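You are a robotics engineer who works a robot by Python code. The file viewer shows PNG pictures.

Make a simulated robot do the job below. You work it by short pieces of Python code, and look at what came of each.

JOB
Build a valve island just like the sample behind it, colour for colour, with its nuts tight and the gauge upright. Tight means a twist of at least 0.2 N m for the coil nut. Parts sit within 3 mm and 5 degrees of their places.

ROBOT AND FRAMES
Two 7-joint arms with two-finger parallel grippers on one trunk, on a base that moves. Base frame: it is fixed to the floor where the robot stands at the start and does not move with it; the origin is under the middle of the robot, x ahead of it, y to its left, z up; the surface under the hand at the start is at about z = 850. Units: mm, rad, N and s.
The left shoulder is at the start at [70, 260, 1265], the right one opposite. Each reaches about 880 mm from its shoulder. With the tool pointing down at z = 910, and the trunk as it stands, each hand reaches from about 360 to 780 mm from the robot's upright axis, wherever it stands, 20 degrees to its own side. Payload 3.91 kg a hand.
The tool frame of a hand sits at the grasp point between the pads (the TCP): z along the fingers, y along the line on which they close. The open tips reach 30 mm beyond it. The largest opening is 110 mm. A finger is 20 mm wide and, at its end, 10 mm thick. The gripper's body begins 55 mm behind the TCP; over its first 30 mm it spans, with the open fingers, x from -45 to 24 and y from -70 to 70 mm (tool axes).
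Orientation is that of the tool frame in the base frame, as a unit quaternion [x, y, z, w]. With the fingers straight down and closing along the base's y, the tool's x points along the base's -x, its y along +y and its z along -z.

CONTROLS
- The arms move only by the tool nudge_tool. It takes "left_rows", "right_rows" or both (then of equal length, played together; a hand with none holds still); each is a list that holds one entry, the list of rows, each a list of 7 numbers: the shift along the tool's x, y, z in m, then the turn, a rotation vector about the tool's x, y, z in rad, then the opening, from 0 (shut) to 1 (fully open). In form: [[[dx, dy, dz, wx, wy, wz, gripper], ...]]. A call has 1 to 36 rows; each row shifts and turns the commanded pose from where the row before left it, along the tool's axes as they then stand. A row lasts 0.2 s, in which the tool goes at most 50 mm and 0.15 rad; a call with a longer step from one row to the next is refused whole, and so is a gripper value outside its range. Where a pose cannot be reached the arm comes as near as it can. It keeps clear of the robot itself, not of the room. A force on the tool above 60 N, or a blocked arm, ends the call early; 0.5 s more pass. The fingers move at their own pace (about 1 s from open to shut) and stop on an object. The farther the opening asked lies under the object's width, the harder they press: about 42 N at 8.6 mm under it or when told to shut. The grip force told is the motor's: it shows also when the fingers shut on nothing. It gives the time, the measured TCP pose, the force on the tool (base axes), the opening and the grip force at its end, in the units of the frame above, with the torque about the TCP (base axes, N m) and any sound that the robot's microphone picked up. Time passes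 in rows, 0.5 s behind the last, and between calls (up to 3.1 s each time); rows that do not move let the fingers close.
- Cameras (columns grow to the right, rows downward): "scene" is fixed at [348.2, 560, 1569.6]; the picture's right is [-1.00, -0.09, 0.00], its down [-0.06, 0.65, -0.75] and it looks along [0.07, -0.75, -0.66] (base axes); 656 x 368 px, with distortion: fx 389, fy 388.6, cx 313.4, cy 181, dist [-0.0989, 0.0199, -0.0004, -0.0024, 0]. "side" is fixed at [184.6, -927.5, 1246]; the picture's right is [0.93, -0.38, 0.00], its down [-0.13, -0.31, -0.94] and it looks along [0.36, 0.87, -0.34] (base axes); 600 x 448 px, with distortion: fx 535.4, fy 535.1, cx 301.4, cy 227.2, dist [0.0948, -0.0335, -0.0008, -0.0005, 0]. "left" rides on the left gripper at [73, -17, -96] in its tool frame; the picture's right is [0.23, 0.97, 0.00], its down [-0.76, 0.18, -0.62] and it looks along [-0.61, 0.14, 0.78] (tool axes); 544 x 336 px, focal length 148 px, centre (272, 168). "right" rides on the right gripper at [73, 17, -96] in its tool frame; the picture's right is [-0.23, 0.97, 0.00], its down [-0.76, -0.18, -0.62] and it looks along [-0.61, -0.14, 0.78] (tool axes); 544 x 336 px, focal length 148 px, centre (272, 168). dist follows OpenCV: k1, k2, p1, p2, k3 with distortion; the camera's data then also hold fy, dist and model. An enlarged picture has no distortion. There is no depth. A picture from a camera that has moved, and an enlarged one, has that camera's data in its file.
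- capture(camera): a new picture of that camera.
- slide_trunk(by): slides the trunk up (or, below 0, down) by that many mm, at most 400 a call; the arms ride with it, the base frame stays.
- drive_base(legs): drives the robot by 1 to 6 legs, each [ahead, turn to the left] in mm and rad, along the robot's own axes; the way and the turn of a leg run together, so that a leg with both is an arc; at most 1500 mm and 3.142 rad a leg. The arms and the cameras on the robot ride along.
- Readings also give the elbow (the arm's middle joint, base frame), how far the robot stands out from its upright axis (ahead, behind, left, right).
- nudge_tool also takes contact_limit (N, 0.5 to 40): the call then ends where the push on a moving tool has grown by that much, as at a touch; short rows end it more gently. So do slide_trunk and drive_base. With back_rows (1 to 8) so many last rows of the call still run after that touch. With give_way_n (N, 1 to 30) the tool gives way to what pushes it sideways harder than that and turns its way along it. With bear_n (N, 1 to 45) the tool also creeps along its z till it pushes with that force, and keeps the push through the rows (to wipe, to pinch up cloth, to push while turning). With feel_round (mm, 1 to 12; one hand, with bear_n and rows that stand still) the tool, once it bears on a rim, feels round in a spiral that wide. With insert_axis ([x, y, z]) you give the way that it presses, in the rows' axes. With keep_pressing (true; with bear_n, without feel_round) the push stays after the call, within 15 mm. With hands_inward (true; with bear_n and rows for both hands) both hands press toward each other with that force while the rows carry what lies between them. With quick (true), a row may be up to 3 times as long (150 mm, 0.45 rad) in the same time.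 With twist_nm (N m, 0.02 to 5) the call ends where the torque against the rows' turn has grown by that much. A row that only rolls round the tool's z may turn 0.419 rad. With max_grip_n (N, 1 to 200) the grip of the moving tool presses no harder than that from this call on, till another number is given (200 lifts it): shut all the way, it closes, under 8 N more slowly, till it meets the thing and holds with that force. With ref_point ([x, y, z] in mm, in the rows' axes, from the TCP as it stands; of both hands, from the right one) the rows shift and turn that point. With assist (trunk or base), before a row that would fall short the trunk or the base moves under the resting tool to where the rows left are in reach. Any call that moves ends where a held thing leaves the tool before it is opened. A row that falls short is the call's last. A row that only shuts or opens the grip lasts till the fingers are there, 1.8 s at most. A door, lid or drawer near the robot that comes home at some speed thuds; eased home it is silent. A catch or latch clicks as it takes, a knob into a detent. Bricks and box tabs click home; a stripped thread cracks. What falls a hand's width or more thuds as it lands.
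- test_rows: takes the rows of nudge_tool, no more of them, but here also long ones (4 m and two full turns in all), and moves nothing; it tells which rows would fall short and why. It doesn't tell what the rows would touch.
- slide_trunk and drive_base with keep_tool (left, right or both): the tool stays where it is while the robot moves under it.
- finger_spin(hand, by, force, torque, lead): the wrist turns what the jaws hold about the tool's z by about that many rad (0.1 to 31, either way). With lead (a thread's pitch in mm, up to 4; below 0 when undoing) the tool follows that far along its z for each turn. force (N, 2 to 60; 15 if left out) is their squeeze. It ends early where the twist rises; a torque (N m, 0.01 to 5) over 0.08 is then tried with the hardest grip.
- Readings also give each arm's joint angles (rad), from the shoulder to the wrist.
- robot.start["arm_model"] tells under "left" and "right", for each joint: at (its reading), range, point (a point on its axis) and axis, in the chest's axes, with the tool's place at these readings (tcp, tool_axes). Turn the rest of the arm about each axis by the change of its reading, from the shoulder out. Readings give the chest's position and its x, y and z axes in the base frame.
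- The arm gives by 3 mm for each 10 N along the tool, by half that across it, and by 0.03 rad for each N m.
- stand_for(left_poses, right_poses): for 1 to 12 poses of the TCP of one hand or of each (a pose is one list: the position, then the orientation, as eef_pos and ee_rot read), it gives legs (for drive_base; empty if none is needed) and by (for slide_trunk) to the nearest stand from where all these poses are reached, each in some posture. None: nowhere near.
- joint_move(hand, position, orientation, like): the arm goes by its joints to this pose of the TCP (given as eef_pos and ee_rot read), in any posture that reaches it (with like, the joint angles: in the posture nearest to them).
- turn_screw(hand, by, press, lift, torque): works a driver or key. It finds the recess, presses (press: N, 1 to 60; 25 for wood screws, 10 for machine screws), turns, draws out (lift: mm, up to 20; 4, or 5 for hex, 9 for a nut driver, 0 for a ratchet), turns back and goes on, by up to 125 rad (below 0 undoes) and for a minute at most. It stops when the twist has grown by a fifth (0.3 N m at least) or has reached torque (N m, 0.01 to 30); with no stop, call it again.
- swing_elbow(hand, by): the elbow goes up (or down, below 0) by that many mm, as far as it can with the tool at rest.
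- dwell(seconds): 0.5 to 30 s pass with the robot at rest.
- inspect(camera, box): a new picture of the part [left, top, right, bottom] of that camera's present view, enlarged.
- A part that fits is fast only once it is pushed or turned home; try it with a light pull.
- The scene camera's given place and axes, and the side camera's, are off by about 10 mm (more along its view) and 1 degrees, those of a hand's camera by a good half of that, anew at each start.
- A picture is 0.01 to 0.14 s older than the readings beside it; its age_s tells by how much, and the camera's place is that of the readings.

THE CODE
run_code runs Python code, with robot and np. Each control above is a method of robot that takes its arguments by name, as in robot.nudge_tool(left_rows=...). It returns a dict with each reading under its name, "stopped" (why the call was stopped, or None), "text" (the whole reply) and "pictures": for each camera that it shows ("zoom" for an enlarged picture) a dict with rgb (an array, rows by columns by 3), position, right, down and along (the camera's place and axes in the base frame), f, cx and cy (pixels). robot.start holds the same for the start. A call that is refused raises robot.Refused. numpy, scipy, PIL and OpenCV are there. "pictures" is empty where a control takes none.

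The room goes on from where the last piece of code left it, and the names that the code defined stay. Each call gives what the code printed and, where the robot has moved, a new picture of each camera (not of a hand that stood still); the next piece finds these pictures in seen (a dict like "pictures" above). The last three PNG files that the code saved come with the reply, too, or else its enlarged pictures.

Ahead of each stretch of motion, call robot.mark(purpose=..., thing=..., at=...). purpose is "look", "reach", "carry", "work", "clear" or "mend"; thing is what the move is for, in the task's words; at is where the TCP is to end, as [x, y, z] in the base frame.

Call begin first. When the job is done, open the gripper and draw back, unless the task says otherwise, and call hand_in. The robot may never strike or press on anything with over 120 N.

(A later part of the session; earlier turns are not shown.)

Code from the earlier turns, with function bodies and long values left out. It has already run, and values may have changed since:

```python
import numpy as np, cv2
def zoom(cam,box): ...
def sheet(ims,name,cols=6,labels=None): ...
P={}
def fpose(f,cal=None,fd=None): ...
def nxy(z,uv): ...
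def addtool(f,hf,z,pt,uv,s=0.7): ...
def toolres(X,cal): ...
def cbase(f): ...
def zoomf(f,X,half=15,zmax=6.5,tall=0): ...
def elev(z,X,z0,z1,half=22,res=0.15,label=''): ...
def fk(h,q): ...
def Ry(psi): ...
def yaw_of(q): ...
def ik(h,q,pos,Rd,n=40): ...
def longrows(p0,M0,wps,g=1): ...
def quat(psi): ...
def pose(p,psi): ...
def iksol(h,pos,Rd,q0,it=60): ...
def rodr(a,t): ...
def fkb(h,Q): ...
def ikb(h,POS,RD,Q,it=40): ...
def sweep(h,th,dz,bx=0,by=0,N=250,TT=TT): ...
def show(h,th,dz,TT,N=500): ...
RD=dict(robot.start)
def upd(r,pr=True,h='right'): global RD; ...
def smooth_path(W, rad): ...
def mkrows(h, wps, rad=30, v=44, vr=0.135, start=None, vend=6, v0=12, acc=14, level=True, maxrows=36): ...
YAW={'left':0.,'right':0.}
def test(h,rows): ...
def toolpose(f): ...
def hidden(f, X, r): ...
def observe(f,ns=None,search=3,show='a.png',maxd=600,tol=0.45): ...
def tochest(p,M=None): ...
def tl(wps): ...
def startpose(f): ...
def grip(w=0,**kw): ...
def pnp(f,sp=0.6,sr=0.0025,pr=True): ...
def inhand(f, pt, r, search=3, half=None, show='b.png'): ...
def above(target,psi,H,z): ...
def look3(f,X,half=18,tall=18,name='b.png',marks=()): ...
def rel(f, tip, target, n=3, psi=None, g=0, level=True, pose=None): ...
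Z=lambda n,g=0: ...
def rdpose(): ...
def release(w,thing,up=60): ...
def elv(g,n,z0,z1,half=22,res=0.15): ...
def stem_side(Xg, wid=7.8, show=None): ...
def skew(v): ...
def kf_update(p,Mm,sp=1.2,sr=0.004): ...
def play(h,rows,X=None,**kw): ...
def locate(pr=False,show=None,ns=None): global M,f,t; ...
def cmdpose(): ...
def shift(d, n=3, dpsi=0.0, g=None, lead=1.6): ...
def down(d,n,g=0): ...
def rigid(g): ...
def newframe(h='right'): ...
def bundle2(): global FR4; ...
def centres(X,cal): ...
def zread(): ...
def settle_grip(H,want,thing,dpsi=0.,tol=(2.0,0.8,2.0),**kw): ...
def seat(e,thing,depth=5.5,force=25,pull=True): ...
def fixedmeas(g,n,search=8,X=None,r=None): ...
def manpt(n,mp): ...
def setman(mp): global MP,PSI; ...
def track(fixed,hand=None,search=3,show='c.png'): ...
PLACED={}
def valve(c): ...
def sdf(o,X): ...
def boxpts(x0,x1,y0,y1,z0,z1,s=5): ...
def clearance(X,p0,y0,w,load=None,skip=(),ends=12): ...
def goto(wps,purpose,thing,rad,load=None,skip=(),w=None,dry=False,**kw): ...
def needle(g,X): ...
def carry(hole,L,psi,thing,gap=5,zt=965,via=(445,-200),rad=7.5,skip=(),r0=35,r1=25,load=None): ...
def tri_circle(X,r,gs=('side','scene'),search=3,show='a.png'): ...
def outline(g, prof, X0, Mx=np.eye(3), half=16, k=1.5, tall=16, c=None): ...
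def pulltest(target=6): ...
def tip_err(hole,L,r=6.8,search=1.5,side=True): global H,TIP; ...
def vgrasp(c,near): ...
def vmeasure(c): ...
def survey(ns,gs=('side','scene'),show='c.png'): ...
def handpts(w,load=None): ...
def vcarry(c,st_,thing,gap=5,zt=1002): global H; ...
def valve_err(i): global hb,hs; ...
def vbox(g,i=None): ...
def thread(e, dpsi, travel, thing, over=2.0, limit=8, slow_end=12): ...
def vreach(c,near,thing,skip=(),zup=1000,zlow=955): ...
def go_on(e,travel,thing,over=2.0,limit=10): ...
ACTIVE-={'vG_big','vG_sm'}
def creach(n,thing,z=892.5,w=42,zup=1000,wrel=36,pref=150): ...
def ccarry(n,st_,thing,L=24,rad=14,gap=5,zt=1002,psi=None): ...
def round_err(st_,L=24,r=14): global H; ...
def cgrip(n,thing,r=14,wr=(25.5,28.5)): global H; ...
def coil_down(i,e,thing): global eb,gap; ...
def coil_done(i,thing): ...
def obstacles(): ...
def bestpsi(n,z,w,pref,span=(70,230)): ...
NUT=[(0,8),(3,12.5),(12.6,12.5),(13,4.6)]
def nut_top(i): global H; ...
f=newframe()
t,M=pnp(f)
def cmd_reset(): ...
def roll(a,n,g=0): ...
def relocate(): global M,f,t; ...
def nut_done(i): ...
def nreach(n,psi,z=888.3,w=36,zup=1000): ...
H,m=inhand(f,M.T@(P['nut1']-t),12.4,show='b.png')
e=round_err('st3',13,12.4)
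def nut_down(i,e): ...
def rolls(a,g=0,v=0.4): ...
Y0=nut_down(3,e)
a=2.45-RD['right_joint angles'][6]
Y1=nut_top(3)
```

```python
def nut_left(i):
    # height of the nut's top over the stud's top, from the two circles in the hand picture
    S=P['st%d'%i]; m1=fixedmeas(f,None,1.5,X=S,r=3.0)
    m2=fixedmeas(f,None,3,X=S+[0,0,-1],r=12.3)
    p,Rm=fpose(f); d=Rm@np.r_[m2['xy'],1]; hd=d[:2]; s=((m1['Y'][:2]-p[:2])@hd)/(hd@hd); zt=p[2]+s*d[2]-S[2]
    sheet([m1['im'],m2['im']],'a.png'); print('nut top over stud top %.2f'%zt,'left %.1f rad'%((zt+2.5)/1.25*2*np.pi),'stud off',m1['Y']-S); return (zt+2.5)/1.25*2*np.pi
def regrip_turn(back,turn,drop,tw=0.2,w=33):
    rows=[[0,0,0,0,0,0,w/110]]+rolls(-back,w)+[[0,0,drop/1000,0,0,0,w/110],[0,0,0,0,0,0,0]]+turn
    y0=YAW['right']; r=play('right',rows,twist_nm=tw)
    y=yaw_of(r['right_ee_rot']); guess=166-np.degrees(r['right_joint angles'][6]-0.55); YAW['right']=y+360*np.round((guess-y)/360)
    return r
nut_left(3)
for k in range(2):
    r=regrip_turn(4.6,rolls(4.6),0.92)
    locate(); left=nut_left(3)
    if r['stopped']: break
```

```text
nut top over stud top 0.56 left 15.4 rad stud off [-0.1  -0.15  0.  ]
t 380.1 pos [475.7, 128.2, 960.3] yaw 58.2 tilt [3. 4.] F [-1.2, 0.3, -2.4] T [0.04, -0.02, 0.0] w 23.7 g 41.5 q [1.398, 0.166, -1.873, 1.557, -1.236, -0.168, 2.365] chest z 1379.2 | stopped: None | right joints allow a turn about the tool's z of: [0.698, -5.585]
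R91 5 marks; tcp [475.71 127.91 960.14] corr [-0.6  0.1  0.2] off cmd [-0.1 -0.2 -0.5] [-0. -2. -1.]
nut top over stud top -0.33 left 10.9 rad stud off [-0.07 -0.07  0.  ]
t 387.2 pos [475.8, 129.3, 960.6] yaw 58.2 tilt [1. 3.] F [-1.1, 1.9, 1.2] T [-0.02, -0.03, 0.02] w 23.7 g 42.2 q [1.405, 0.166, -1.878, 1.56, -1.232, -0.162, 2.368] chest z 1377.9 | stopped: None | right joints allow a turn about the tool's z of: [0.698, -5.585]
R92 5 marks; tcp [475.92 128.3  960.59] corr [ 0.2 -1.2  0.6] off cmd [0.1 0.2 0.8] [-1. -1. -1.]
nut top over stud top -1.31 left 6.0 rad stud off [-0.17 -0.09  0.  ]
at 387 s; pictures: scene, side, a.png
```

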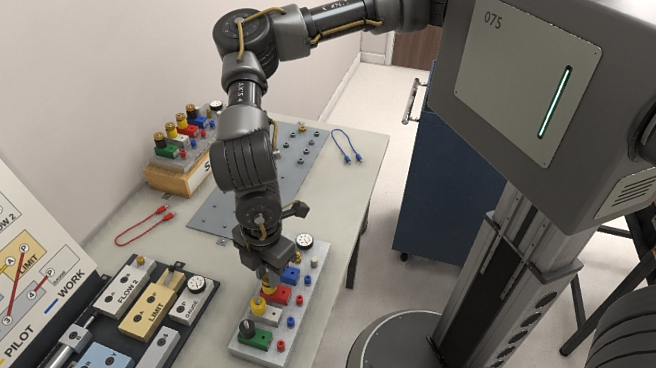

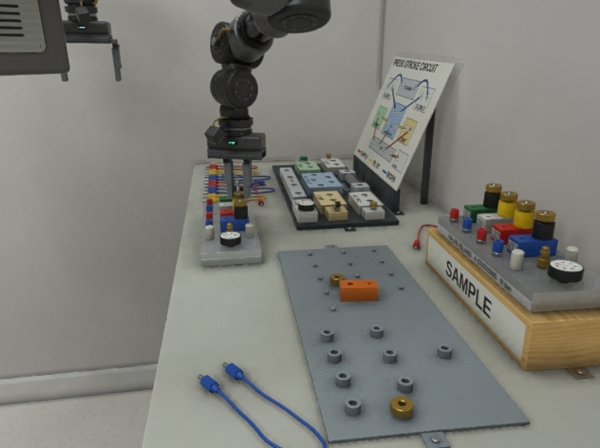

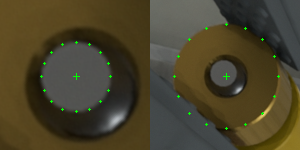

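```python
r=regrip_turn(4.6,rolls(4.6),0.92)
locate(); left=nut_left(3)
if not r['stopped']:
    a=min(max(left,0)+1.5,3.0); n=int(np.ceil(a/0.13))
    r=regrip_turn(a,roll(a,n),0.92,tw=0.4)
    locate(); left=nut_left(3)
```

```text
t 394.7 pos [475.9, 127.9, 959.5] yaw 58.4 tilt [ 3. -1.] F [-0.6, -0.5, 0.5] T [-0.01, -0.01, -0.08] w 22.9 g 41.8 q [1.396, 0.161, -1.883, 1.546, -1.227, -0.166, 2.358] chest z 1383.2 | stopped: None | right joints allow a turn about the tool's z of: [0.698, -5.585]
R93 5 marks; tcp [475.76 128.08 960.01] corr [-0.8 -0.2  0.3] off cmd [-0.1 -0.   0.8] [-2. -3.  3.]
nut top over stud top -2.24 left 1.3 rad stud off [-0.07 -0.05  0.  ]
t 401.1 pos [477.3, 127.7, 958.1] yaw 145.8 tilt [-2. -1.] F [-0.5, 0.2, 0.4] T [-0.03, 0.04, -0.22] w 22.9 g 42.2 q [1.429, 0.15, -1.939, 1.553, -1.178, -0.133, 0.848] chest z 1382.1 | stopped: stopped in row 23 (right hand): the torque grew by the amount asked; the commanded pose is now the measured one | right joints allow a turn about the tool's z of: [2.269, -4.014] stopped in row 23 (right hand): the torque grew by the amount asked; the commanded pose is now the measured one
R94 5 marks; tcp [476.49 128.06 958.59] corr [-0.5  0.5  1.5] off cmd [ 0.7 -0.   0.3] [   2.   -1. 1531.]
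nut top over stud top -2.39 left 0.6 rad stud off [-0.06 -0.13  0.  ]
at 401 s; pictures: scene, right, side, a.png
```

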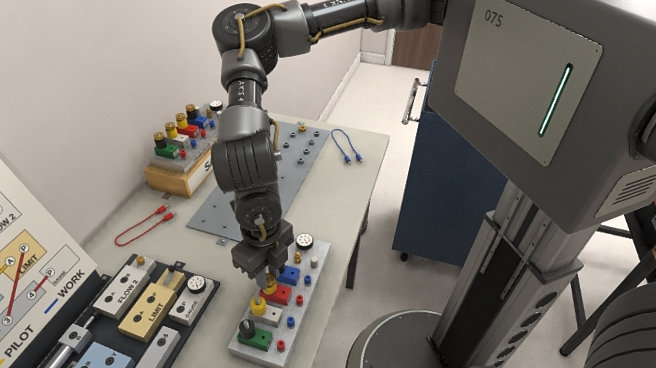

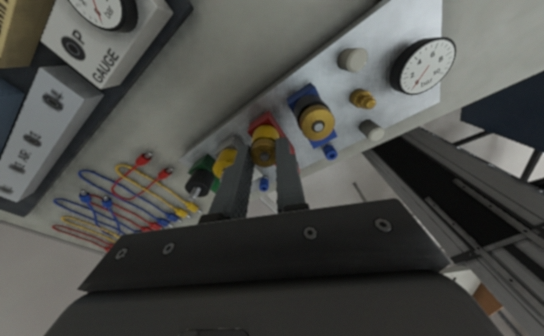

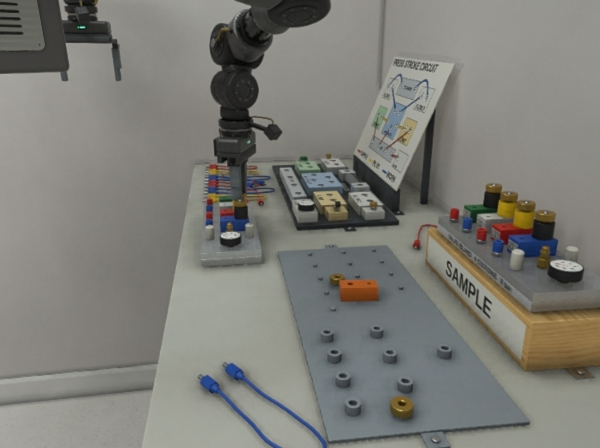

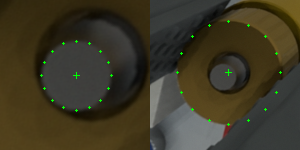

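```python
cmd_reset()
def snug(target=0.33,step=0.04,nmax=6):
    for k in range(nmax):
        r=play('right',roll(step,2)+Z(1)); T=r['right_torque'][2]
        if T>=target: return T
    return T
print(snug(nmax=3))
```

```text
t 401.7 pos [477.2, 127.8, 958.1] yaw 145.2 tilt [-3. -1.] F [0.2, -0.4, 0.1] T [-0.04, -0.01, 0.39] w 22.9 g 42.2 q [1.428, 0.15, -1.936, 1.553, -1.182, -0.134, 0.859] chest z 1382.1 | stopped: None | right joints allow a turn about the tool's z of: [2.094, -4.189]
0.39
at 402 s; pictures: scene, side
```

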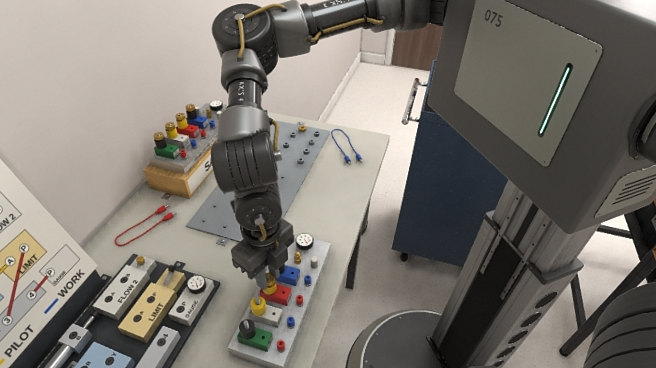

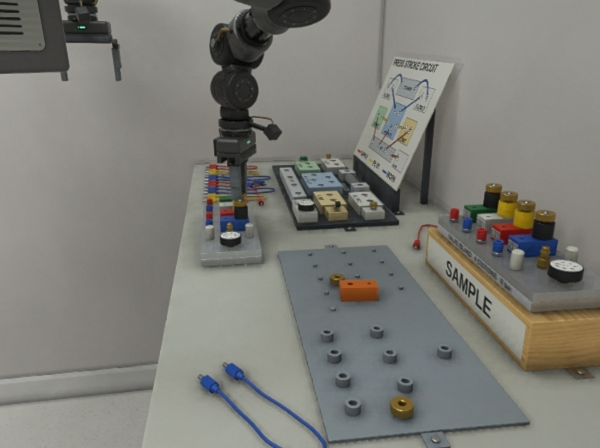

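```python
nut_done(3)
psi,d=bestpsi('nut2',888,36,235,span=(180,310)); print(psi,d)
nreach('nut2',psi,z=888.6)
locate(pr=True); H,m=inhand(f,M.T@(P['nut2']-t),12.4,show='b.png'); print(H,m['Y']-P['nut2'],m['r'])
track({'side':['tf4','tga'],'scene':['tga','st1','st2','st3','tf1']},show=None)
```

```text
t 402.3 pos [477.5, 128.1, 958.0] yaw 144.5 tilt [-4. -1.] F [-0.2, -0.4, -0.2] T [0.02, 0.0, 0.0] w 35.0 g 0.0 q [1.426, 0.15, -1.934, 1.552, -1.183, -0.134, 0.871] chest z 1382.1 | stopped: None | right joints allow a turn about the tool's z of: [2.094, -4.189]
R95 pnp {'st1': 0.05, 'st3': 0.08, 'st4': 0.05, 'tf2': 0.03, 'tf4': 0.07, 'tga': 0.06} corr [-0.22  0.28  0.47] [ 0.3 -0.2  1.2]
270 10.8
21 rows; clearances [(4.4, 'nutp3', 'vertical'), (5.0, 'nut2', 'vertical'), (7.7, 'coil3', 'vertical'), (8.4, 'nutp4', 'vertical'), (9.4, 'coil2', 'vertical'), (10.0, 'coil4', 'vertical'), (10.8, 'peg0', 'vertical')]
t 406.8 pos [553.1, -184.4, 888.6] yaw -90.1 tilt [-3. -3.] F [-0.8, -0.2, -0.1] T [0.01, -0.03, 0.02] w 35.0 g 0.0 q [1.36, 0.878, -2.142, 1.716, -0.86, -0.227, -1.925] chest z 1380.6 | stopped: None | right joints allow a turn about the tool's z of: [5.061, -1.222]
R96 pnp {'nut2': 0.04} corr [-0.35  0.63 -0.29] [0.2 0.1 0. ]
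R96 1 marks; tcp [ 553.11 -183.43  888.45] corr [-0.3  0.6 -0.3] off cmd [-1.1 -0.2 -0.1] [-1.  4. -2.]
[ 0.14  1.23 21.38] [-0.   -0.08  0.  ] 12.103377440228524
manifold [1.23 4.8 ] deg 0.44 [('side', 'tf4', 0.21), ('side', 'tga', 0.13), ('scene', 'tga', 0.11), ('scene', 'st1', 0.07), ('scene', 'st2', 0.13), ('scene', 'st3', 0.16), ('scene', 'tf1', 0.02)] [0. 0. 0.]
at 407 s; pictures: scene, right, side, b.png
```

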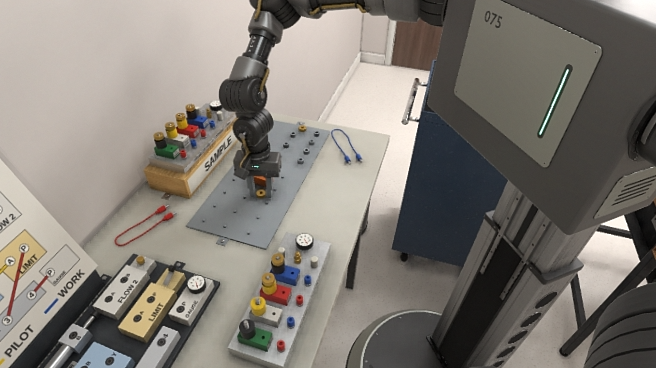

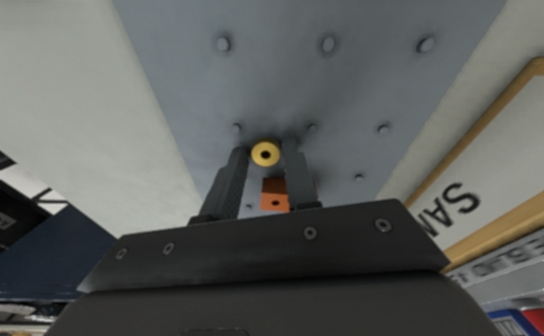

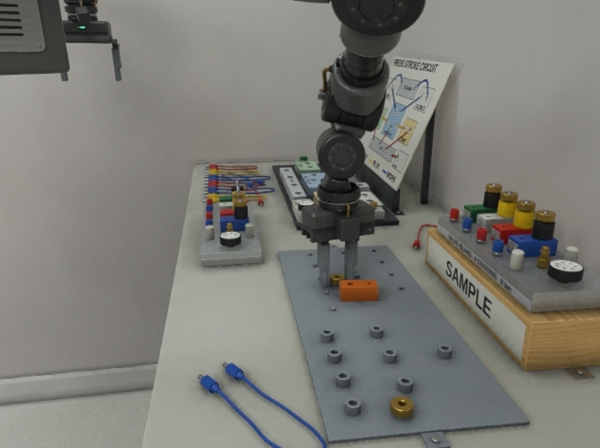

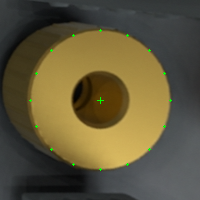

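```python
cgrip('nut2','coil nut',r=12.3,wr=(22,25.5))
ccarry('nut2','st2','coil nut',L=13,rad=12.5,gap=5,zt=998,psi=336)
locate(pr=True); e=round_err('st2',13,12.3); sheet([outline(g,NUT,P['st2']+e,k=1.8,half=18,c=P['st2']+e+[0,0,3]) for g in[f,'side','scene']],'b.png',3)
```

```text
t 407.6 pos [553.0, -183.7, 888.7] yaw -90.1 tilt [-3. -3.] F [0.3, 0.0, 0.0] T [-0.03, -0.01, -0.02] w 23.0 g 42.0 q [1.36, 0.878, -2.142, 1.719, -0.86, -0.23, -1.923] chest z 1380.6 | stopped: None | right joints allow a turn about the tool's z of: [5.061, -1.222]
R97 0 marks; tcp [ 552.54 -184.3   889.11] corr [0. 0. 0.] off cmd [-0.9 -0.9  0.6] [-2.  1. -0.]
[-0.35 -0.22 22.04] [-2.   -1.46  0.01] 12.34465244178079
16 rows; clearances [(4.8, 'st2', 'vertical'), (11.5, 'peg0', 'vertical'), (16.5, 'peg1', 'vertical'), (18.7, 'st2', 'travel'), (18.9, 'peg3', 'vertical'), (19.5, 'nutp3', 'vertical'), (20.2, 'coil2', 'vertical')]
t 411.2 pos [487.3, 176.2, 981.8] yaw -24.1 tilt [ 2. -0.] F [-0.5, -0.4, -1.1] T [0.02, 0.02, 0.0] w 23.0 g 41.6 q [1.538, 0.003, -2.061, 1.407, -1.082, 0.044, -2.449] chest z 1383.6 | stopped: None | right joints allow a turn about the tool's z of: [5.585, -0.873]
R98 pnp {'st1': 0.12, 'st3': 0.1, 'st4': 0.06, 'tf1': 0.18, 'tf2': 0.28, 'tf3': 0.04, 'tf4': 0.13, 'tga': 0.04} corr [-1.    1.19 -0.41] [0.4 2.5 0.2]
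R98 8 marks; tcp [486.94 177.16 981.2 ] corr [-1.   1.2 -0.4] off cmd [-0.2 -0.1  0.3] [ 1.  2. -2.]
H [-0.57  0.02 22.04] 12.11 bore over stud [-0.01  0.02  5.33]
at 411 s; pictures: scene, right, side, a.png, b.png
```

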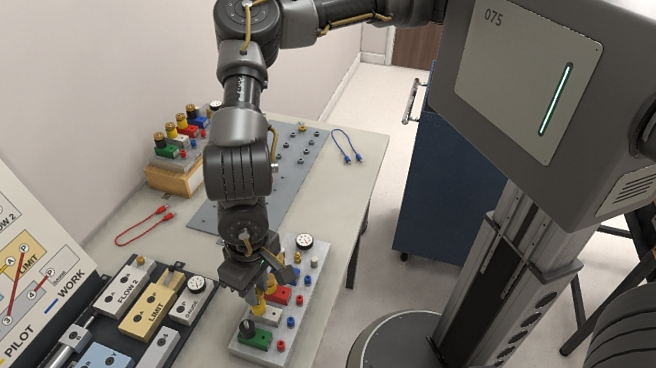

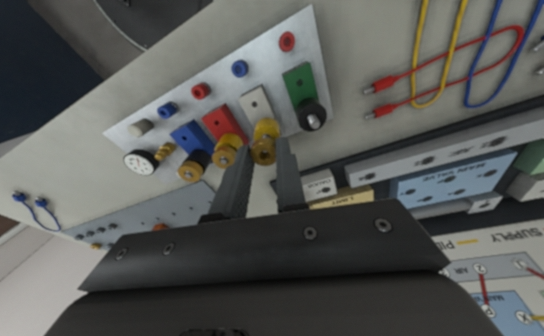

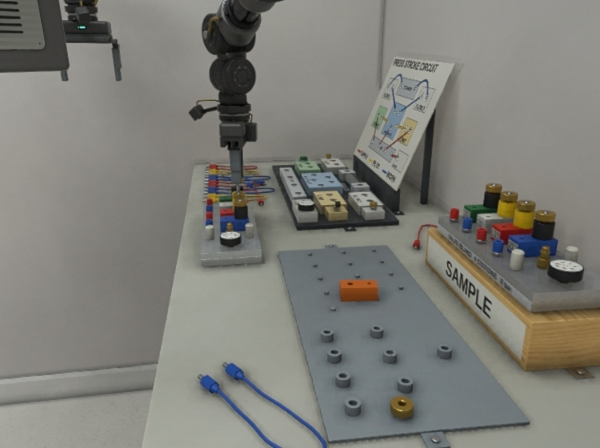

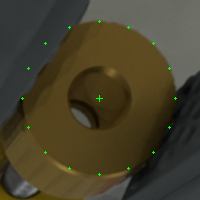

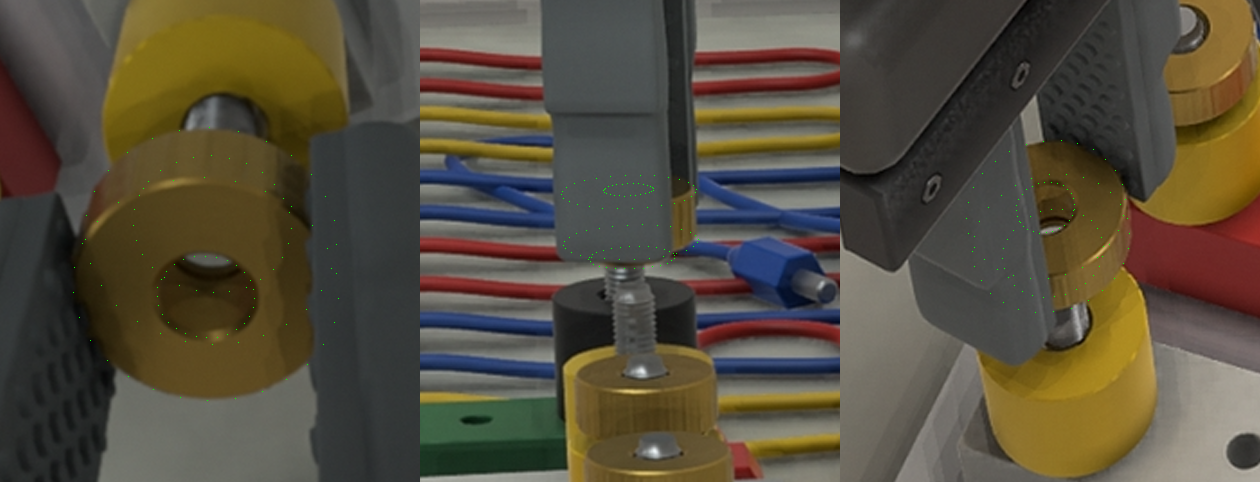

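```python
def sync_yaw():
    y=yaw_of(RD['right_ee_rot']); guess=166-np.degrees(RD['right_joint angles'][6]-0.55); YAW['right']=y+360*np.round((guess-y)/360)
def run_nut(i,e):
    Y0=nut_down(i,e); assert -0.3<Y0[2]<2.2
    robot.mark(purpose='work',thing='coil nut',at=[float(v) for v in t-[0,0,3.8]])
    a=2.62-RD['right_joint angles'][6]
    r=play('right',rolls(a,v=0.415),twist_nm=0.25); sync_yaw(); locate(); left=nut_left(i); assert not r['stopped']
    for k in range(4):
        if left>5.9:
            r=regrip_turn(5.1,rolls(5.1,v=0.415),1.05,tw=0.25); locate(); l2=nut_left(i)
            assert not r['stopped'] and l2<left-3.5; left=l2
        else: return left
e[2]+=0.5; H[2]-=0.5
left=run_nut(2,e); print(left)
```

```text
t 413.6 pos [487.2, 176.6, 963.3] yaw -24.2 tilt [ 2. -0.] F [-0.2, -0.6, 0.9] T [0.01, -0.03, -0.03] w 23.3 g 41.5 q [1.506, -0.005, -2.079, 1.372, -1.061, 0.031, -2.468] chest z 1383.5 | stopped: stopped in row 9 (right hand): the force on the tool changed by as much as was asked; the commanded pose now lies on the row's line, as far along as the tool got | right joints allow a turn about the tool's z of: [5.585, -0.698] stopped in row 9 (right hand): the force on the tool changed by as much as was asked; the commanded pose now lies on the row's line, as far along as the tool got
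R99 7 marks; tcp [487.26 177.02 963.83] corr [-1.   0.6  0.5] off cmd [ 0.1 -0.2  1.3] [-0.  0. -3.]
nut top over stud top [0.07 0.09 1.46] H [-0.22  0.11 21.54]
t 416.8 pos [487.6, 177.1, 961.9] yaw 44.6 tilt [-2. -1.] F [-1.2, 0.0, -7.1] T [-0.04, 0.01, 0.04] w 22.9 g 42.3 q [1.361, 0.045, -1.798, 1.307, -1.288, -0.14, 2.48] chest z 1383.9 | stopped: None | right joints allow a turn about the tool's z of: [0.524, -5.934]
R100 5 marks; tcp [487.41 176.82 962.83] corr [-0.3 -0.   0.8] off cmd [ 0.1 -0.4 -0.7] [-2.  2.  2.]
nut top over stud top 0.46 left 14.9 rad stud off [0.07 0.13 0.  ]
t 424.7 pos [487.1, 177.4, 963.1] yaw 44.6 tilt [-1. -3.] F [-0.6, -0.1, 0.4] T [-0.02, 0.0, 0.03] w 23.5 g 42.4 q [1.382, 0.04, -1.834, 1.316, -1.265, -0.113, 2.499] chest z 1382.1 | stopped: None | right joints allow a turn about the tool's z of: [0.524, -5.934]
R101 5 marks; tcp [486.96 176.67 962.21] corr [ 0.1 -0.5 -0.5] off cmd [-0.3 -0.5 -0.2] [-5.  0.  2.]
nut top over stud top -0.56 left 9.7 rad stud off [0.11 0.27 0.  ]
t 432.6 pos [487.8, 177.3, 960.3] yaw 44.6 tilt [-2. -1.] F [-0.3, -0.8, -0.4] T [0.0, -0.03, -0.03] w 23.6 g 42.3 q [1.37, 0.042, -1.82, 1.307, -1.272, -0.126, 2.487] chest z 1383.5 | stopped: None | right joints allow a turn about the tool's z of: [0.524, -5.934]
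R102 5 marks; tcp [487.28 176.74 960.99] corr [-0.5 -0.3  0.7] off cmd [ 0.1 -0.4 -0.3] [-2.  3. -0.]
nut top over stud top -1.58 left 4.6 rad stud off [0.09 0.17 0.  ]
4.621211452833546
at 433 s; pictures: scene, right, side, a.png
```

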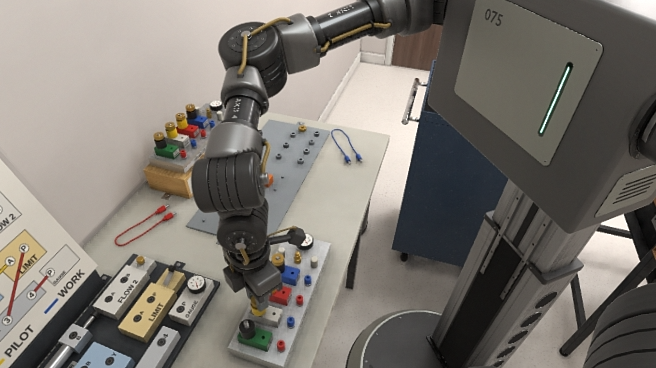

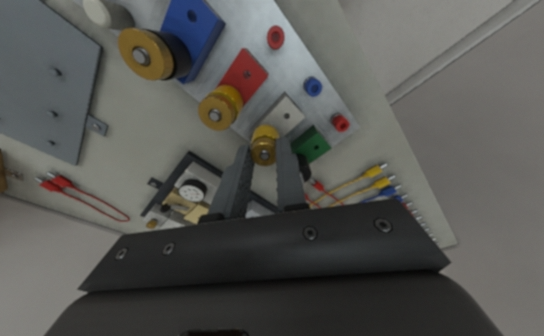

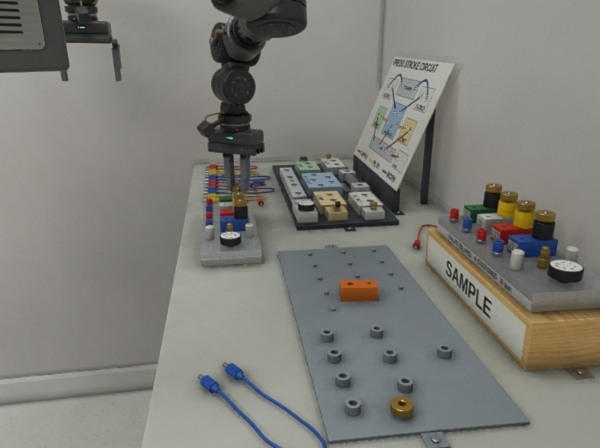

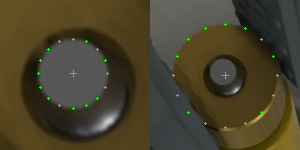

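```python
def finish_nut(i,left):
    back=min(5.1,left+0.7); fast=max(left-0.8,0); nf=int(np.ceil(fast/0.415)); ns=min(36-17-nf,int(np.ceil((back-fast)/0.12)))
    r=regrip_turn(back,(roll(fast,nf) if nf else [])+roll(back-fast,ns),1.05,tw=0.33)
    relocate(); nut_left(i)
    if not r['stopped']: return None
    T=snug(nmax=4); print('twist at rest',T); return T
T=finish_nut(2,left)
```

```text
t 440.4 pos [487.7, 177.4, 960.1] yaw 95.1 tilt [8. 0.] F [1.7, 0.0, 1.6] T [0.04, -0.03, -0.28] w 22.9 g 42.3 q [1.372, 0.042, -1.827, 1.314, -1.264, -0.133, 1.611] chest z 1384.0 | stopped: stopped in row 31 (right hand): the torque grew by the amount asked; the commanded pose is now the measured one | right joints allow a turn about the tool's z of: [1.396, -4.887] stopped in row 31 (right hand): the torque grew by the amount asked; the commanded pose is now the measured one
R103 pnp {'st1': 0.06, 'st3': 0.04, 'tf1': 0.06, 'tf2': 0.03, 'tf3': 0.08} corr [-0.33 -0.48  0.04] [-0.6  1.9  0.2]
nut top over stud top -2.24 left 1.3 rad stud off [0.09 0.17 0.  ]
t 441.2 pos [487.7, 177.5, 960.1] yaw 94.1 tilt [7. 2.] F [3.4, 2.0, 0.5] T [0.0, -0.03, 0.37] w 22.9 g 41.8 q [1.37, 0.044, -1.822, 1.318, -1.267, -0.14, 1.632] chest z 1383.9 | stopped: None | right joints allow a turn about the tool's z of: [1.396, -5.061]
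twist at rest 0.37
at 441 s; pictures: scene, right, side, a.png
```

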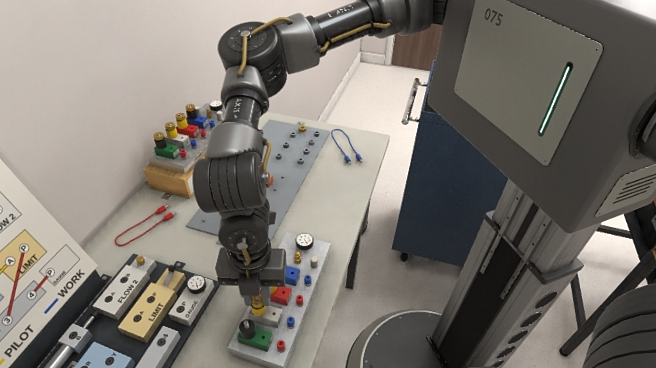

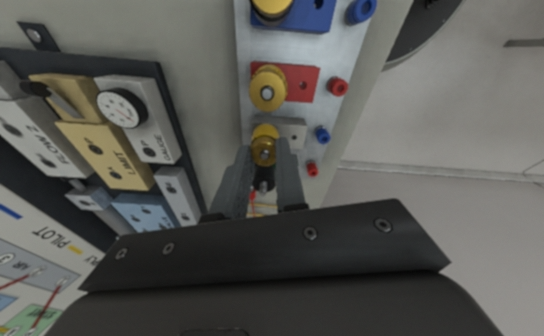

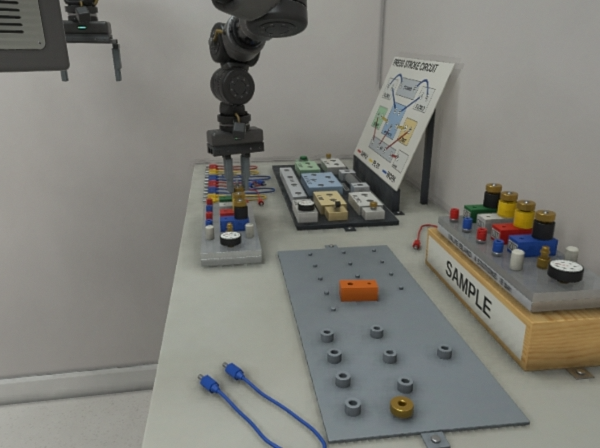

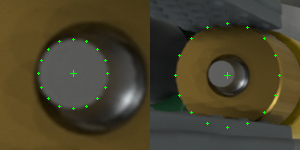

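```python
nut_done(2)
survey(['nut0'],gs=('side',),show=None)
psi,d=bestpsi('nut0',888,36,190,span=(150,230)); print(psi,d)
nreach('nut0',psi,z=888.6)
locate(pr=True); H,m=inhand(f,M.T@(P['nut0']-t),12.4,show='b.png'); print(H,m['Y']-P['nut0'],m['r'])
track({'side':['tf4','tga'],'scene':['tga','st1','st2','st3','tf1']},show=None)
```

```text
t 442.4 pos [487.8, 176.6, 961.2] yaw 93.2 tilt [7. 2.] F [0.2, 0.6, 0.2] T [-0.01, -0.01, 0.0] w 34.7 g 0.1 q [1.367, 0.045, -1.82, 1.314, -1.269, -0.14, 1.639] chest z 1383.9 | stopped: None | right joints allow a turn about the tool's z of: [1.396, -5.061]
R104 pnp {'st1': 0.03, 'st2': 0.09, 'st3': 0.07, 'tf2': 0.04, 'tf3': 0.07} corr [-0.47 -0.19  0.07] [-0.2  0.7  0.3]
nut0  side [-0. -0.] r12.5 s4.6
190 12.9
23 rows; clearances [(4.9, 'nutp2', 'vertical'), (5.0, 'nut0', 'vertical'), (10.4, 'coil2', 'vertical'), (12.9, 'sock_plug', 'vertical'), (13.5, 'st2', 'vertical'), (21.1, 'nutp2', 'travel'), (22.4, 'st2', 'travel')]
t 447.5 pos [477.0, -504.8, 888.8] yaw -170.1 tilt [-0.  2.] F [-0.2, 0.1, 0.3] T [-0.01, 0.0, -0.02] w 34.7 g 0.1 q [1.225, 1.531, -2.22, 1.585, -0.574, -0.024, -1.278] chest z 1382.7 | stopped: None | right joints allow a turn about the tool's z of: [4.189, -1.745]
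R105 pnp {'nut0': 0.04} corr [ 0.57  0.26 -0.32] [ 0.1 -0.2 -0. ]
R105 1 marks; tcp [ 477.79 -504.5   888.1 ] corr [ 0.6  0.3 -0.3] off cmd [ 0.4 -0.5 -0.5] [ 2. -1. -3.]
[-0.3  -0.49 21.07] [0.01 0.01 0.  ] 12.331026170974619
manifold [1.16 4.83] deg 0.47 [('side', 'tf4', 0.21), ('side', 'tga', 0.13), ('scene', 'tga', 0.1), ('scene', 'st1', 0.07), ('scene', 'st2', 0.11), ('scene', 'st3', 0.12), ('scene', 'tf1', 0.01)] [0. 0. 0.]
at 448 s; pictures: scene, right, side, b.png
```

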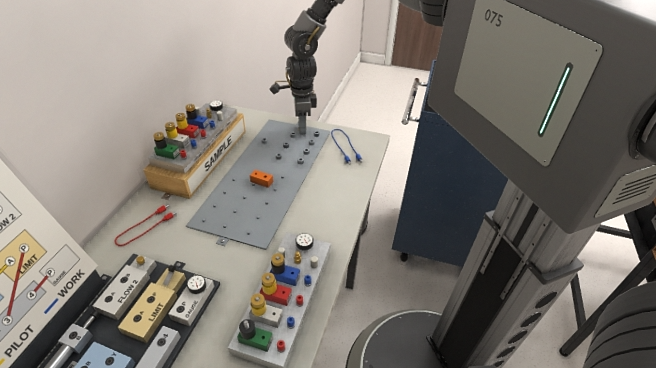

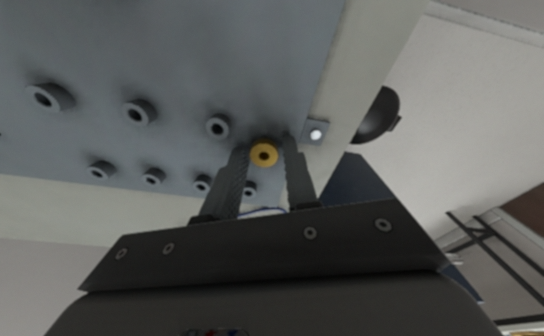

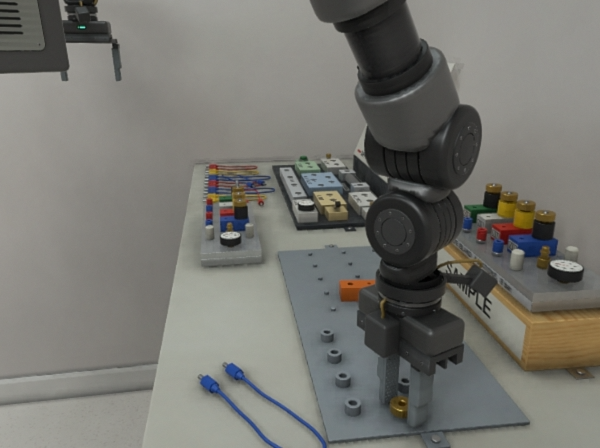

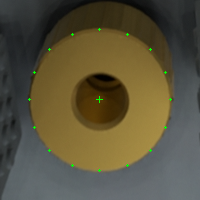

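```python
hz=H[2]; cgrip('nut0','coil nut',r=12.3,wr=(22,25.5))
ccarry('nut0','st1','coil nut',L=13,rad=12.5,gap=5,zt=998,psi=333)
locate(pr=True); e=round_err('st1',13,12.3); sheet([outline(g,NUT,P['st1']+e,k=1.8,half=18,c=P['st1']+e+[0,0,3]) for g in[f,'side','scene']],'b.png',3)
```

```text
t 448.3 pos [477.9, -505.2, 889.5] yaw -170.1 tilt [-0.  2.] F [-0.1, 0.6, -0.4] T [0.0, 0.03, -0.02] w 22.8 g 42.7 q [1.227, 1.532, -2.218, 1.587, -0.578, -0.024, -1.279] chest z 1382.7 | stopped: None | right joints allow a turn about the tool's z of: [4.189, -1.745]
R106 0 marks; tcp [ 477.55 -504.4   889.  ] corr [0. 0. 0.] off cmd [ 0.  -0.2  0.9] [ 1. -1. -0.]
[-0.47  0.25 21.97] [-0.27 -0.64 -0.  ] 12.355541029639337
26 rows; clearances [(4.9, 'st1', 'vertical'), (14.4, 'sock_plug', 'vertical'), (19.0, 'nutp2', 'vertical'), (19.0, 'st1', 'travel'), (20.3, 'coil1', 'vertical'), (22.4, 'st2', 'travel'), (22.9, 'st3', 'travel')]
t 453.9 pos [497.7, 226.2, 980.6] yaw -27.1 tilt [-3.  3.] F [0.1, 1.0, -0.1] T [0.01, 0.02, -0.03] w 22.8 g 41.7 q [1.487, -0.12, -2.012, 1.124, -1.141, 0.11, -2.531] chest z 1383.7 | stopped: None | right joints allow a turn about the tool's z of: [5.76, -0.873]
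R107 pnp {'st3': 0.1, 'st4': 0.05, 'tf1': 0.19, 'tf2': 0.09, 'tf3': 0.03, 'tf4': 0.17, 'tga': 0.01} corr [-0.81  0.06 -0.27] [ 0.7  2.2 -0.8]
R107 7 marks; tcp [496.83 226.23 980.09] corr [-0.8  0.1 -0.3] off cmd [-1.6  0.5 -0.7] [ 3.  7. -3.]
H [-0.78  0.05 21.97] 12.1 bore over stud [-1.64  0.25  4.26]
at 454 s; pictures: scene, right, side, a.png, b.png
```

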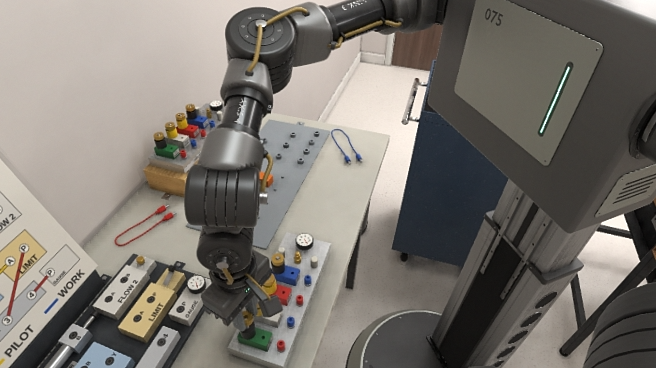

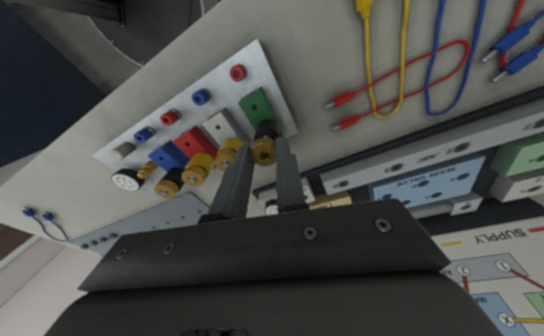

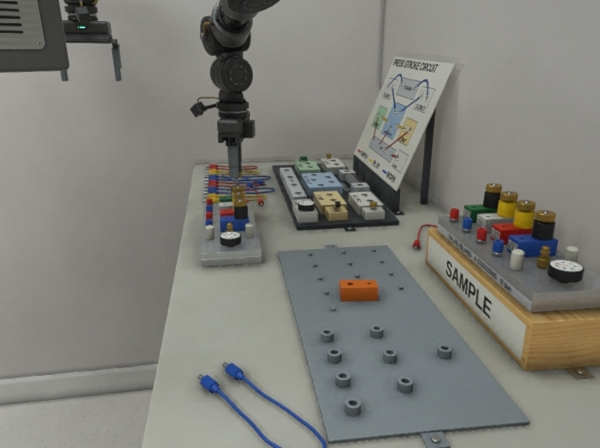

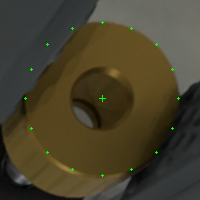

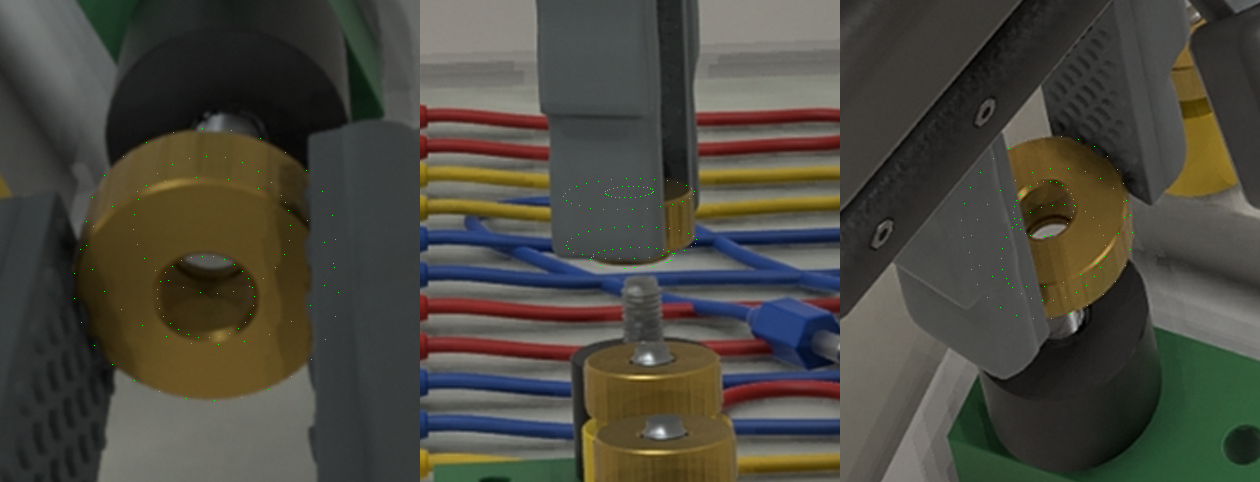

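```python
H[2]-=0.6; e=np.array([-1.9,0.35,4.85])
left=run_nut(1,e); print(left)
```

```text
t 456.2 pos [498.4, 226.6, 964.3] yaw -27.1 tilt [-4.  1.] F [-0.4, -0.8, 0.3] T [-0.03, -0.04, -0.01] w 22.8 g 41.8 q [1.459, -0.133, -2.035, 1.079, -1.121, 0.112, -2.553] chest z 1383.7 | stopped: stopped in row 8 (right hand): the force on the tool changed by as much as was asked; the commanded pose now lies on the row's line, as far along as the tool got | right joints allow a turn about the tool's z of: [5.76, -0.698] stopped in row 8 (right hand): the force on the tool changed by as much as was asked; the commanded pose now lies on the row's line, as far along as the tool got
R108 7 marks; tcp [498.48 225.82 964.  ] corr [-0.6 -0.2 -0.1] off cmd [-1.1  0.2  0.1] [ 0.  4. -4.]
nut top over stud top [-0.2   0.06  1.77] H [-0.35  0.18 21.37]
t 459.4 pos [499.1, 225.3, 963.0] yaw 36.5 tilt [-1. -3.] F [-2.1, -0.6, -3.9] T [-0.03, -0.01, 0.04] w 23.0 g 41.7 q [1.346, -0.101, -1.765, 1.002, -1.309, -0.098, 2.466] chest z 1382.0 | stopped: None | right joints allow a turn about the tool's z of: [0.698, -5.934]
R109 4 marks; tcp [498.63 225.29 962.95] corr [-0.5  0.3  0.6] off cmd [-0.7 -0.4 -1. ] [-1. -0. -1.]
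nut top over stud top 0.42 left 14.7 rad stud off [-0.01 -0.08  0.  ]
t 466.8 pos [499.2, 225.3, 960.8] yaw 36.5 tilt [-1. -4.] F [-1.6, 0.1, 0.0] T [-0.01, 0.03, 0.07] w 22.7 g 42.1 q [1.326, -0.101, -1.721, 0.981, -1.333, -0.131, 2.438] chest z 1382.1 | stopped: None | right joints allow a turn about the tool's z of: [0.698, -5.934]
R110 4 marks; tcp [498.88 225.46 961.74] corr [-0.8  0.2  0.2] off cmd [-0.5 -0.2 -1.2] [-4.  1.  1.]
nut top over stud top -0.57 left 9.7 rad stud off [ 0.01 -0.08  0.  ]
t 474.3 pos [499.8, 225.3, 961.6] yaw 36.5 tilt [-1. -4.] F [-0.8, -2.6, 0.0] T [-0.02, -0.01, 0.03] w 23.6 g 42.0 q [1.314, -0.105, -1.703, 0.965, -1.344, -0.148, 2.423] chest z 1384.0 | stopped: None | right joints allow a turn about the tool's z of: [0.698, -5.934]
R111 4 marks; tcp [498.6  225.38 961.34] corr [-1.3  0.2 -0.4] off cmd [-0.7 -0.2 -0. ] [-3.  0.  0.]
nut top over stud top -1.62 left 4.4 rad stud off [ 0.08 -0.01  0.  ]
4.400197092834321
at 474 s; pictures: scene, right, side, a.png
```

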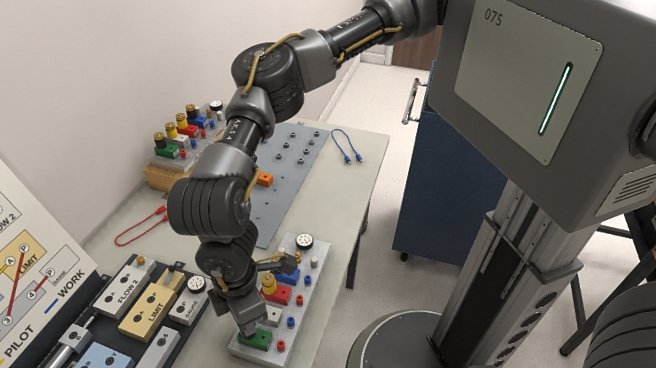

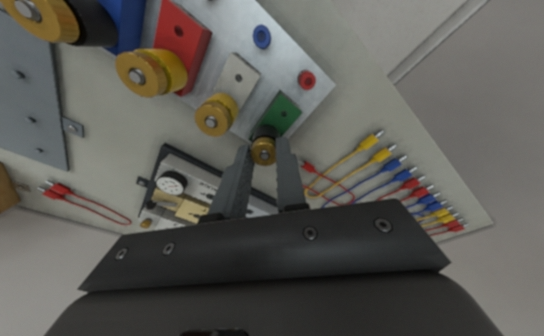

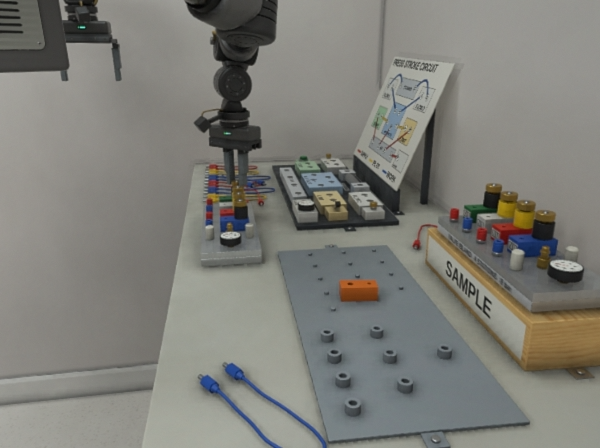

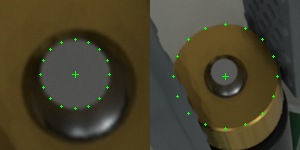

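```python
T=finish_nut(1,left-0.2)
```

```text
t 482.1 pos [498.6, 227.0, 960.1] yaw 89.8 tilt [-3.  0.] F [-1.0, 0.7, 0.3] T [-0.02, 0.17, -0.25] w 22.6 g 42.1 q [1.344, -0.11, -1.792, 0.983, -1.283, -0.079, 1.532] chest z 1385.8 | stopped: stopped in row 31 (right hand): the torque grew by the amount asked; the commanded pose is now the measured one | right joints allow a turn about the tool's z of: [1.571, -5.061] stopped in row 31 (right hand): the torque grew by the amount asked; the commanded pose is now the measured one
R112 pnp {'st2': 0.08, 'tf1': 0.06, 'tf2': 0.04} corr [ 0.18 -0.33  0.14] [ 0.9  0.2 -0.2]
nut top over stud top -2.34 left 0.8 rad stud off [-0.09 -0.07  0.  ]
t 482.8 pos [498.6, 226.8, 960.1] yaw 88.5 tilt [-1.  4.] F [-0.2, 2.5, 0.5] T [0.01, 0.03, 0.38] w 22.6 g 41.9 q [1.34, -0.106, -1.787, 0.988, -1.286, -0.086, 1.553] chest z 1385.8 | stopped: None | right joints allow a turn about the tool's z of: [1.571, -5.061]
twist at rest 0.38
at 483 s; pictures: scene, right, side, a.png
```

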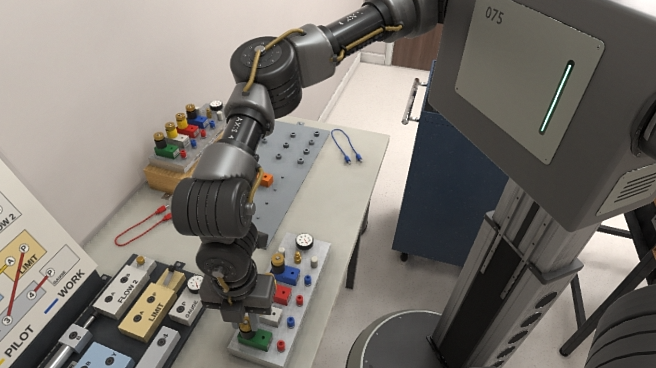

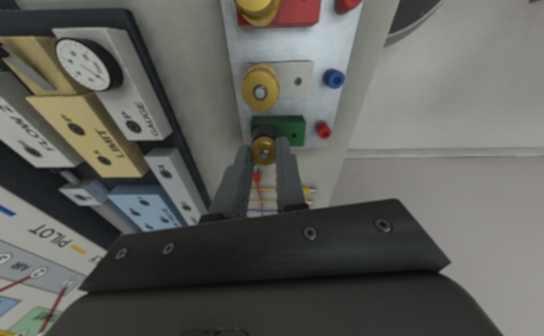

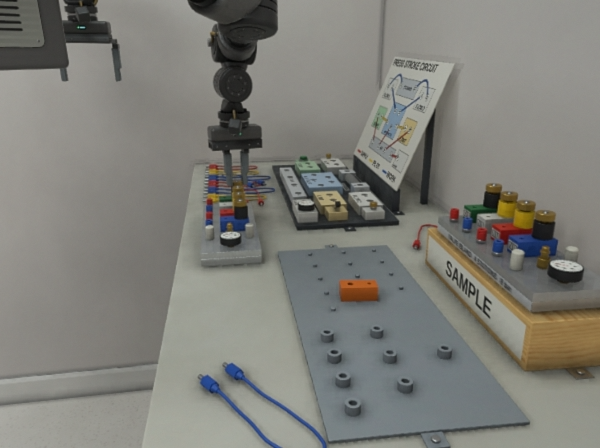

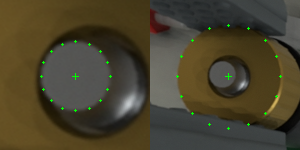

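```python
nut_done(1)
p,_=cmdpose(); y0=YAW['right']
goto([(p[0],p[1],1015,y0,36),(520,-150,1100,120,110)],'clear','valve island',[0,30,0],w=36,vend=8)
track({'side':['tf4','tga'],'scene':['tga','st1','st2','st3','st4','tf1','tf2','tf3']},show=None)
ims=[]
for n,X,r in [('nut%d'%i,P['st%d'%i]+[0,0,-2.5],12.4) for i in(1,2,3,4)]+[('fit%d'%i,P['tf%d'%i],6.8) for i in(1,2,3,4)]+[('gauge',P['tga'],18.2),('plug',P['pl']+[0,0,30],3.0),('silf',P['sf']+[0,0,23.8],8),('silr',P['sr']+[0,0,23.8],8)]:
    Y,er=tri_circle(X,r,search=2,show=None); print(n,(Y-X).round(1),er)
Ud=P['st1']-P['pin1']; Ud[2]=0; Ud/=np.linalg.norm(Ud)
for i in(1,2,3,4):
    X=np.r_[P['pin%d'%i][:2],901.4]; m=fixedmeas('scene',None,2,X=X,r=3.1); d=m['Y']-X; print('valve',i,d.round(1),'turned %.1f deg'%np.degrees((Ud[0]*d[1]-Ud[1]*d[0])/30))
print('needle',needle('scene',P['tga']),needle('side',P['tga']),'island heading',PSI-180,'sample',np.degrees(np.arctan2(*(P['S_f1']-P['S_f4'])[[1,0]]))-90)
a=zoom('scene',[215,222,340,368])['rgb']; b=zoom('scene',[135,90,255,205])['rgb']; sheet([a,b],'a.png',2)
a=zoom('side',[185,178,285,275])['rgb']; b=zoom('side',[430,175,600,320])['rgb']; sheet([a,b],'b.png',2)
```

```text
t 483.3 pos [499.0, 226.5, 959.8] yaw 87.9 tilt [-1. -1.] F [0.6, 0.5, 0.0] T [0.02, -0.02, 0.01] w 35.0 g 0.0 q [1.34, -0.108, -1.785, 0.983, -1.286, -0.086, 1.559] chest z 1385.8 | stopped: None | right joints allow a turn about the tool's z of: [1.571, -5.061]
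R113 pnp {'st1': 0.03, 'st2': 0.07, 'tf1': 0.1, 'tf2': 0.08} corr [-0.32 -0.3   0.19] [0.7 0.4 0.5]
15 rows; clearances [(5.0, 'nutp1', 'vertical'), (8.2, 'coil1', 'vertical'), (13.6, 'st1', 'vertical')]
t 486.8 pos [518.3, -151.3, 1100.9] yaw 120.0 tilt [0. 4.] F [0.4, 1.1, 1.0] T [-0.02, 0.02, 0.02] w 108.7 g 0.0 q [1.859, 0.937, -2.077, 2.208, -1.25, -0.023, 1.122] chest z 1385.5 | stopped: None | right joints allow a turn about the tool's z of: [1.745, -4.014]
manifold [1.19 4.89] deg 0.46 [('side', 'tf4', 0.25), ('side', 'tga', 0.09), ('scene', 'tga', 0.13), ('scene', 'st1', 0.03), ('scene', 'st2', 0.11), ('scene', 'st3', 0.15), ('scene', 'st4', 0.08), ('scene', 'tf1', 0.04), ('scene', 'tf2', 0.08), ('scene', 'tf3', 0.06)] [0. 0. 0.]
nut1 [ 0.   0.1 -0.2] [0.07, 0.07]
nut2 [ 0.  -0.2 -0.1] [0.18, 0.18]
nut3 [-0.2 -0.  -0.3] [0.09, 0.09]
nut4 [-0.   0.1 -0.3] [0.03, 0.03]
fit1 [-0.   0.   0.1] [0.06, 0.06]
fit2 [-0.1  0.  -0.1] [0.04, 0.04]
fit3 [-0. -0.  0.] [0.0, 0.0]
fit4 [0.1 0.1 0.2] [0.01, 0.01]
gauge [ 0.1 -0.   0.1] [0.05, 0.05]
plug [ 0.2 -0.1  0.2] [0.27, 0.27]
silf [-0.1  0.2  0.5] [0.15, 0.15]
silr [-0.3 -0.   0.5] [0.07, 0.07]
valve 1 [-0.1  0.1  0. ] turned 0.2 deg
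valve 2 [-0.3 -0.2  0. ] turned -0.6 deg
valve 3 [-0.3 -0.4  0. ] turned -1.0 deg
valve 4 [-0.5  0.3  0. ] turned 0.3 deg
needle 121.25114034013912 121.12593280078548 island heading -13.382431021858395 sample -14.120813933194157
at 487 s; pictures: scene, right, side, a.png, b.png
```

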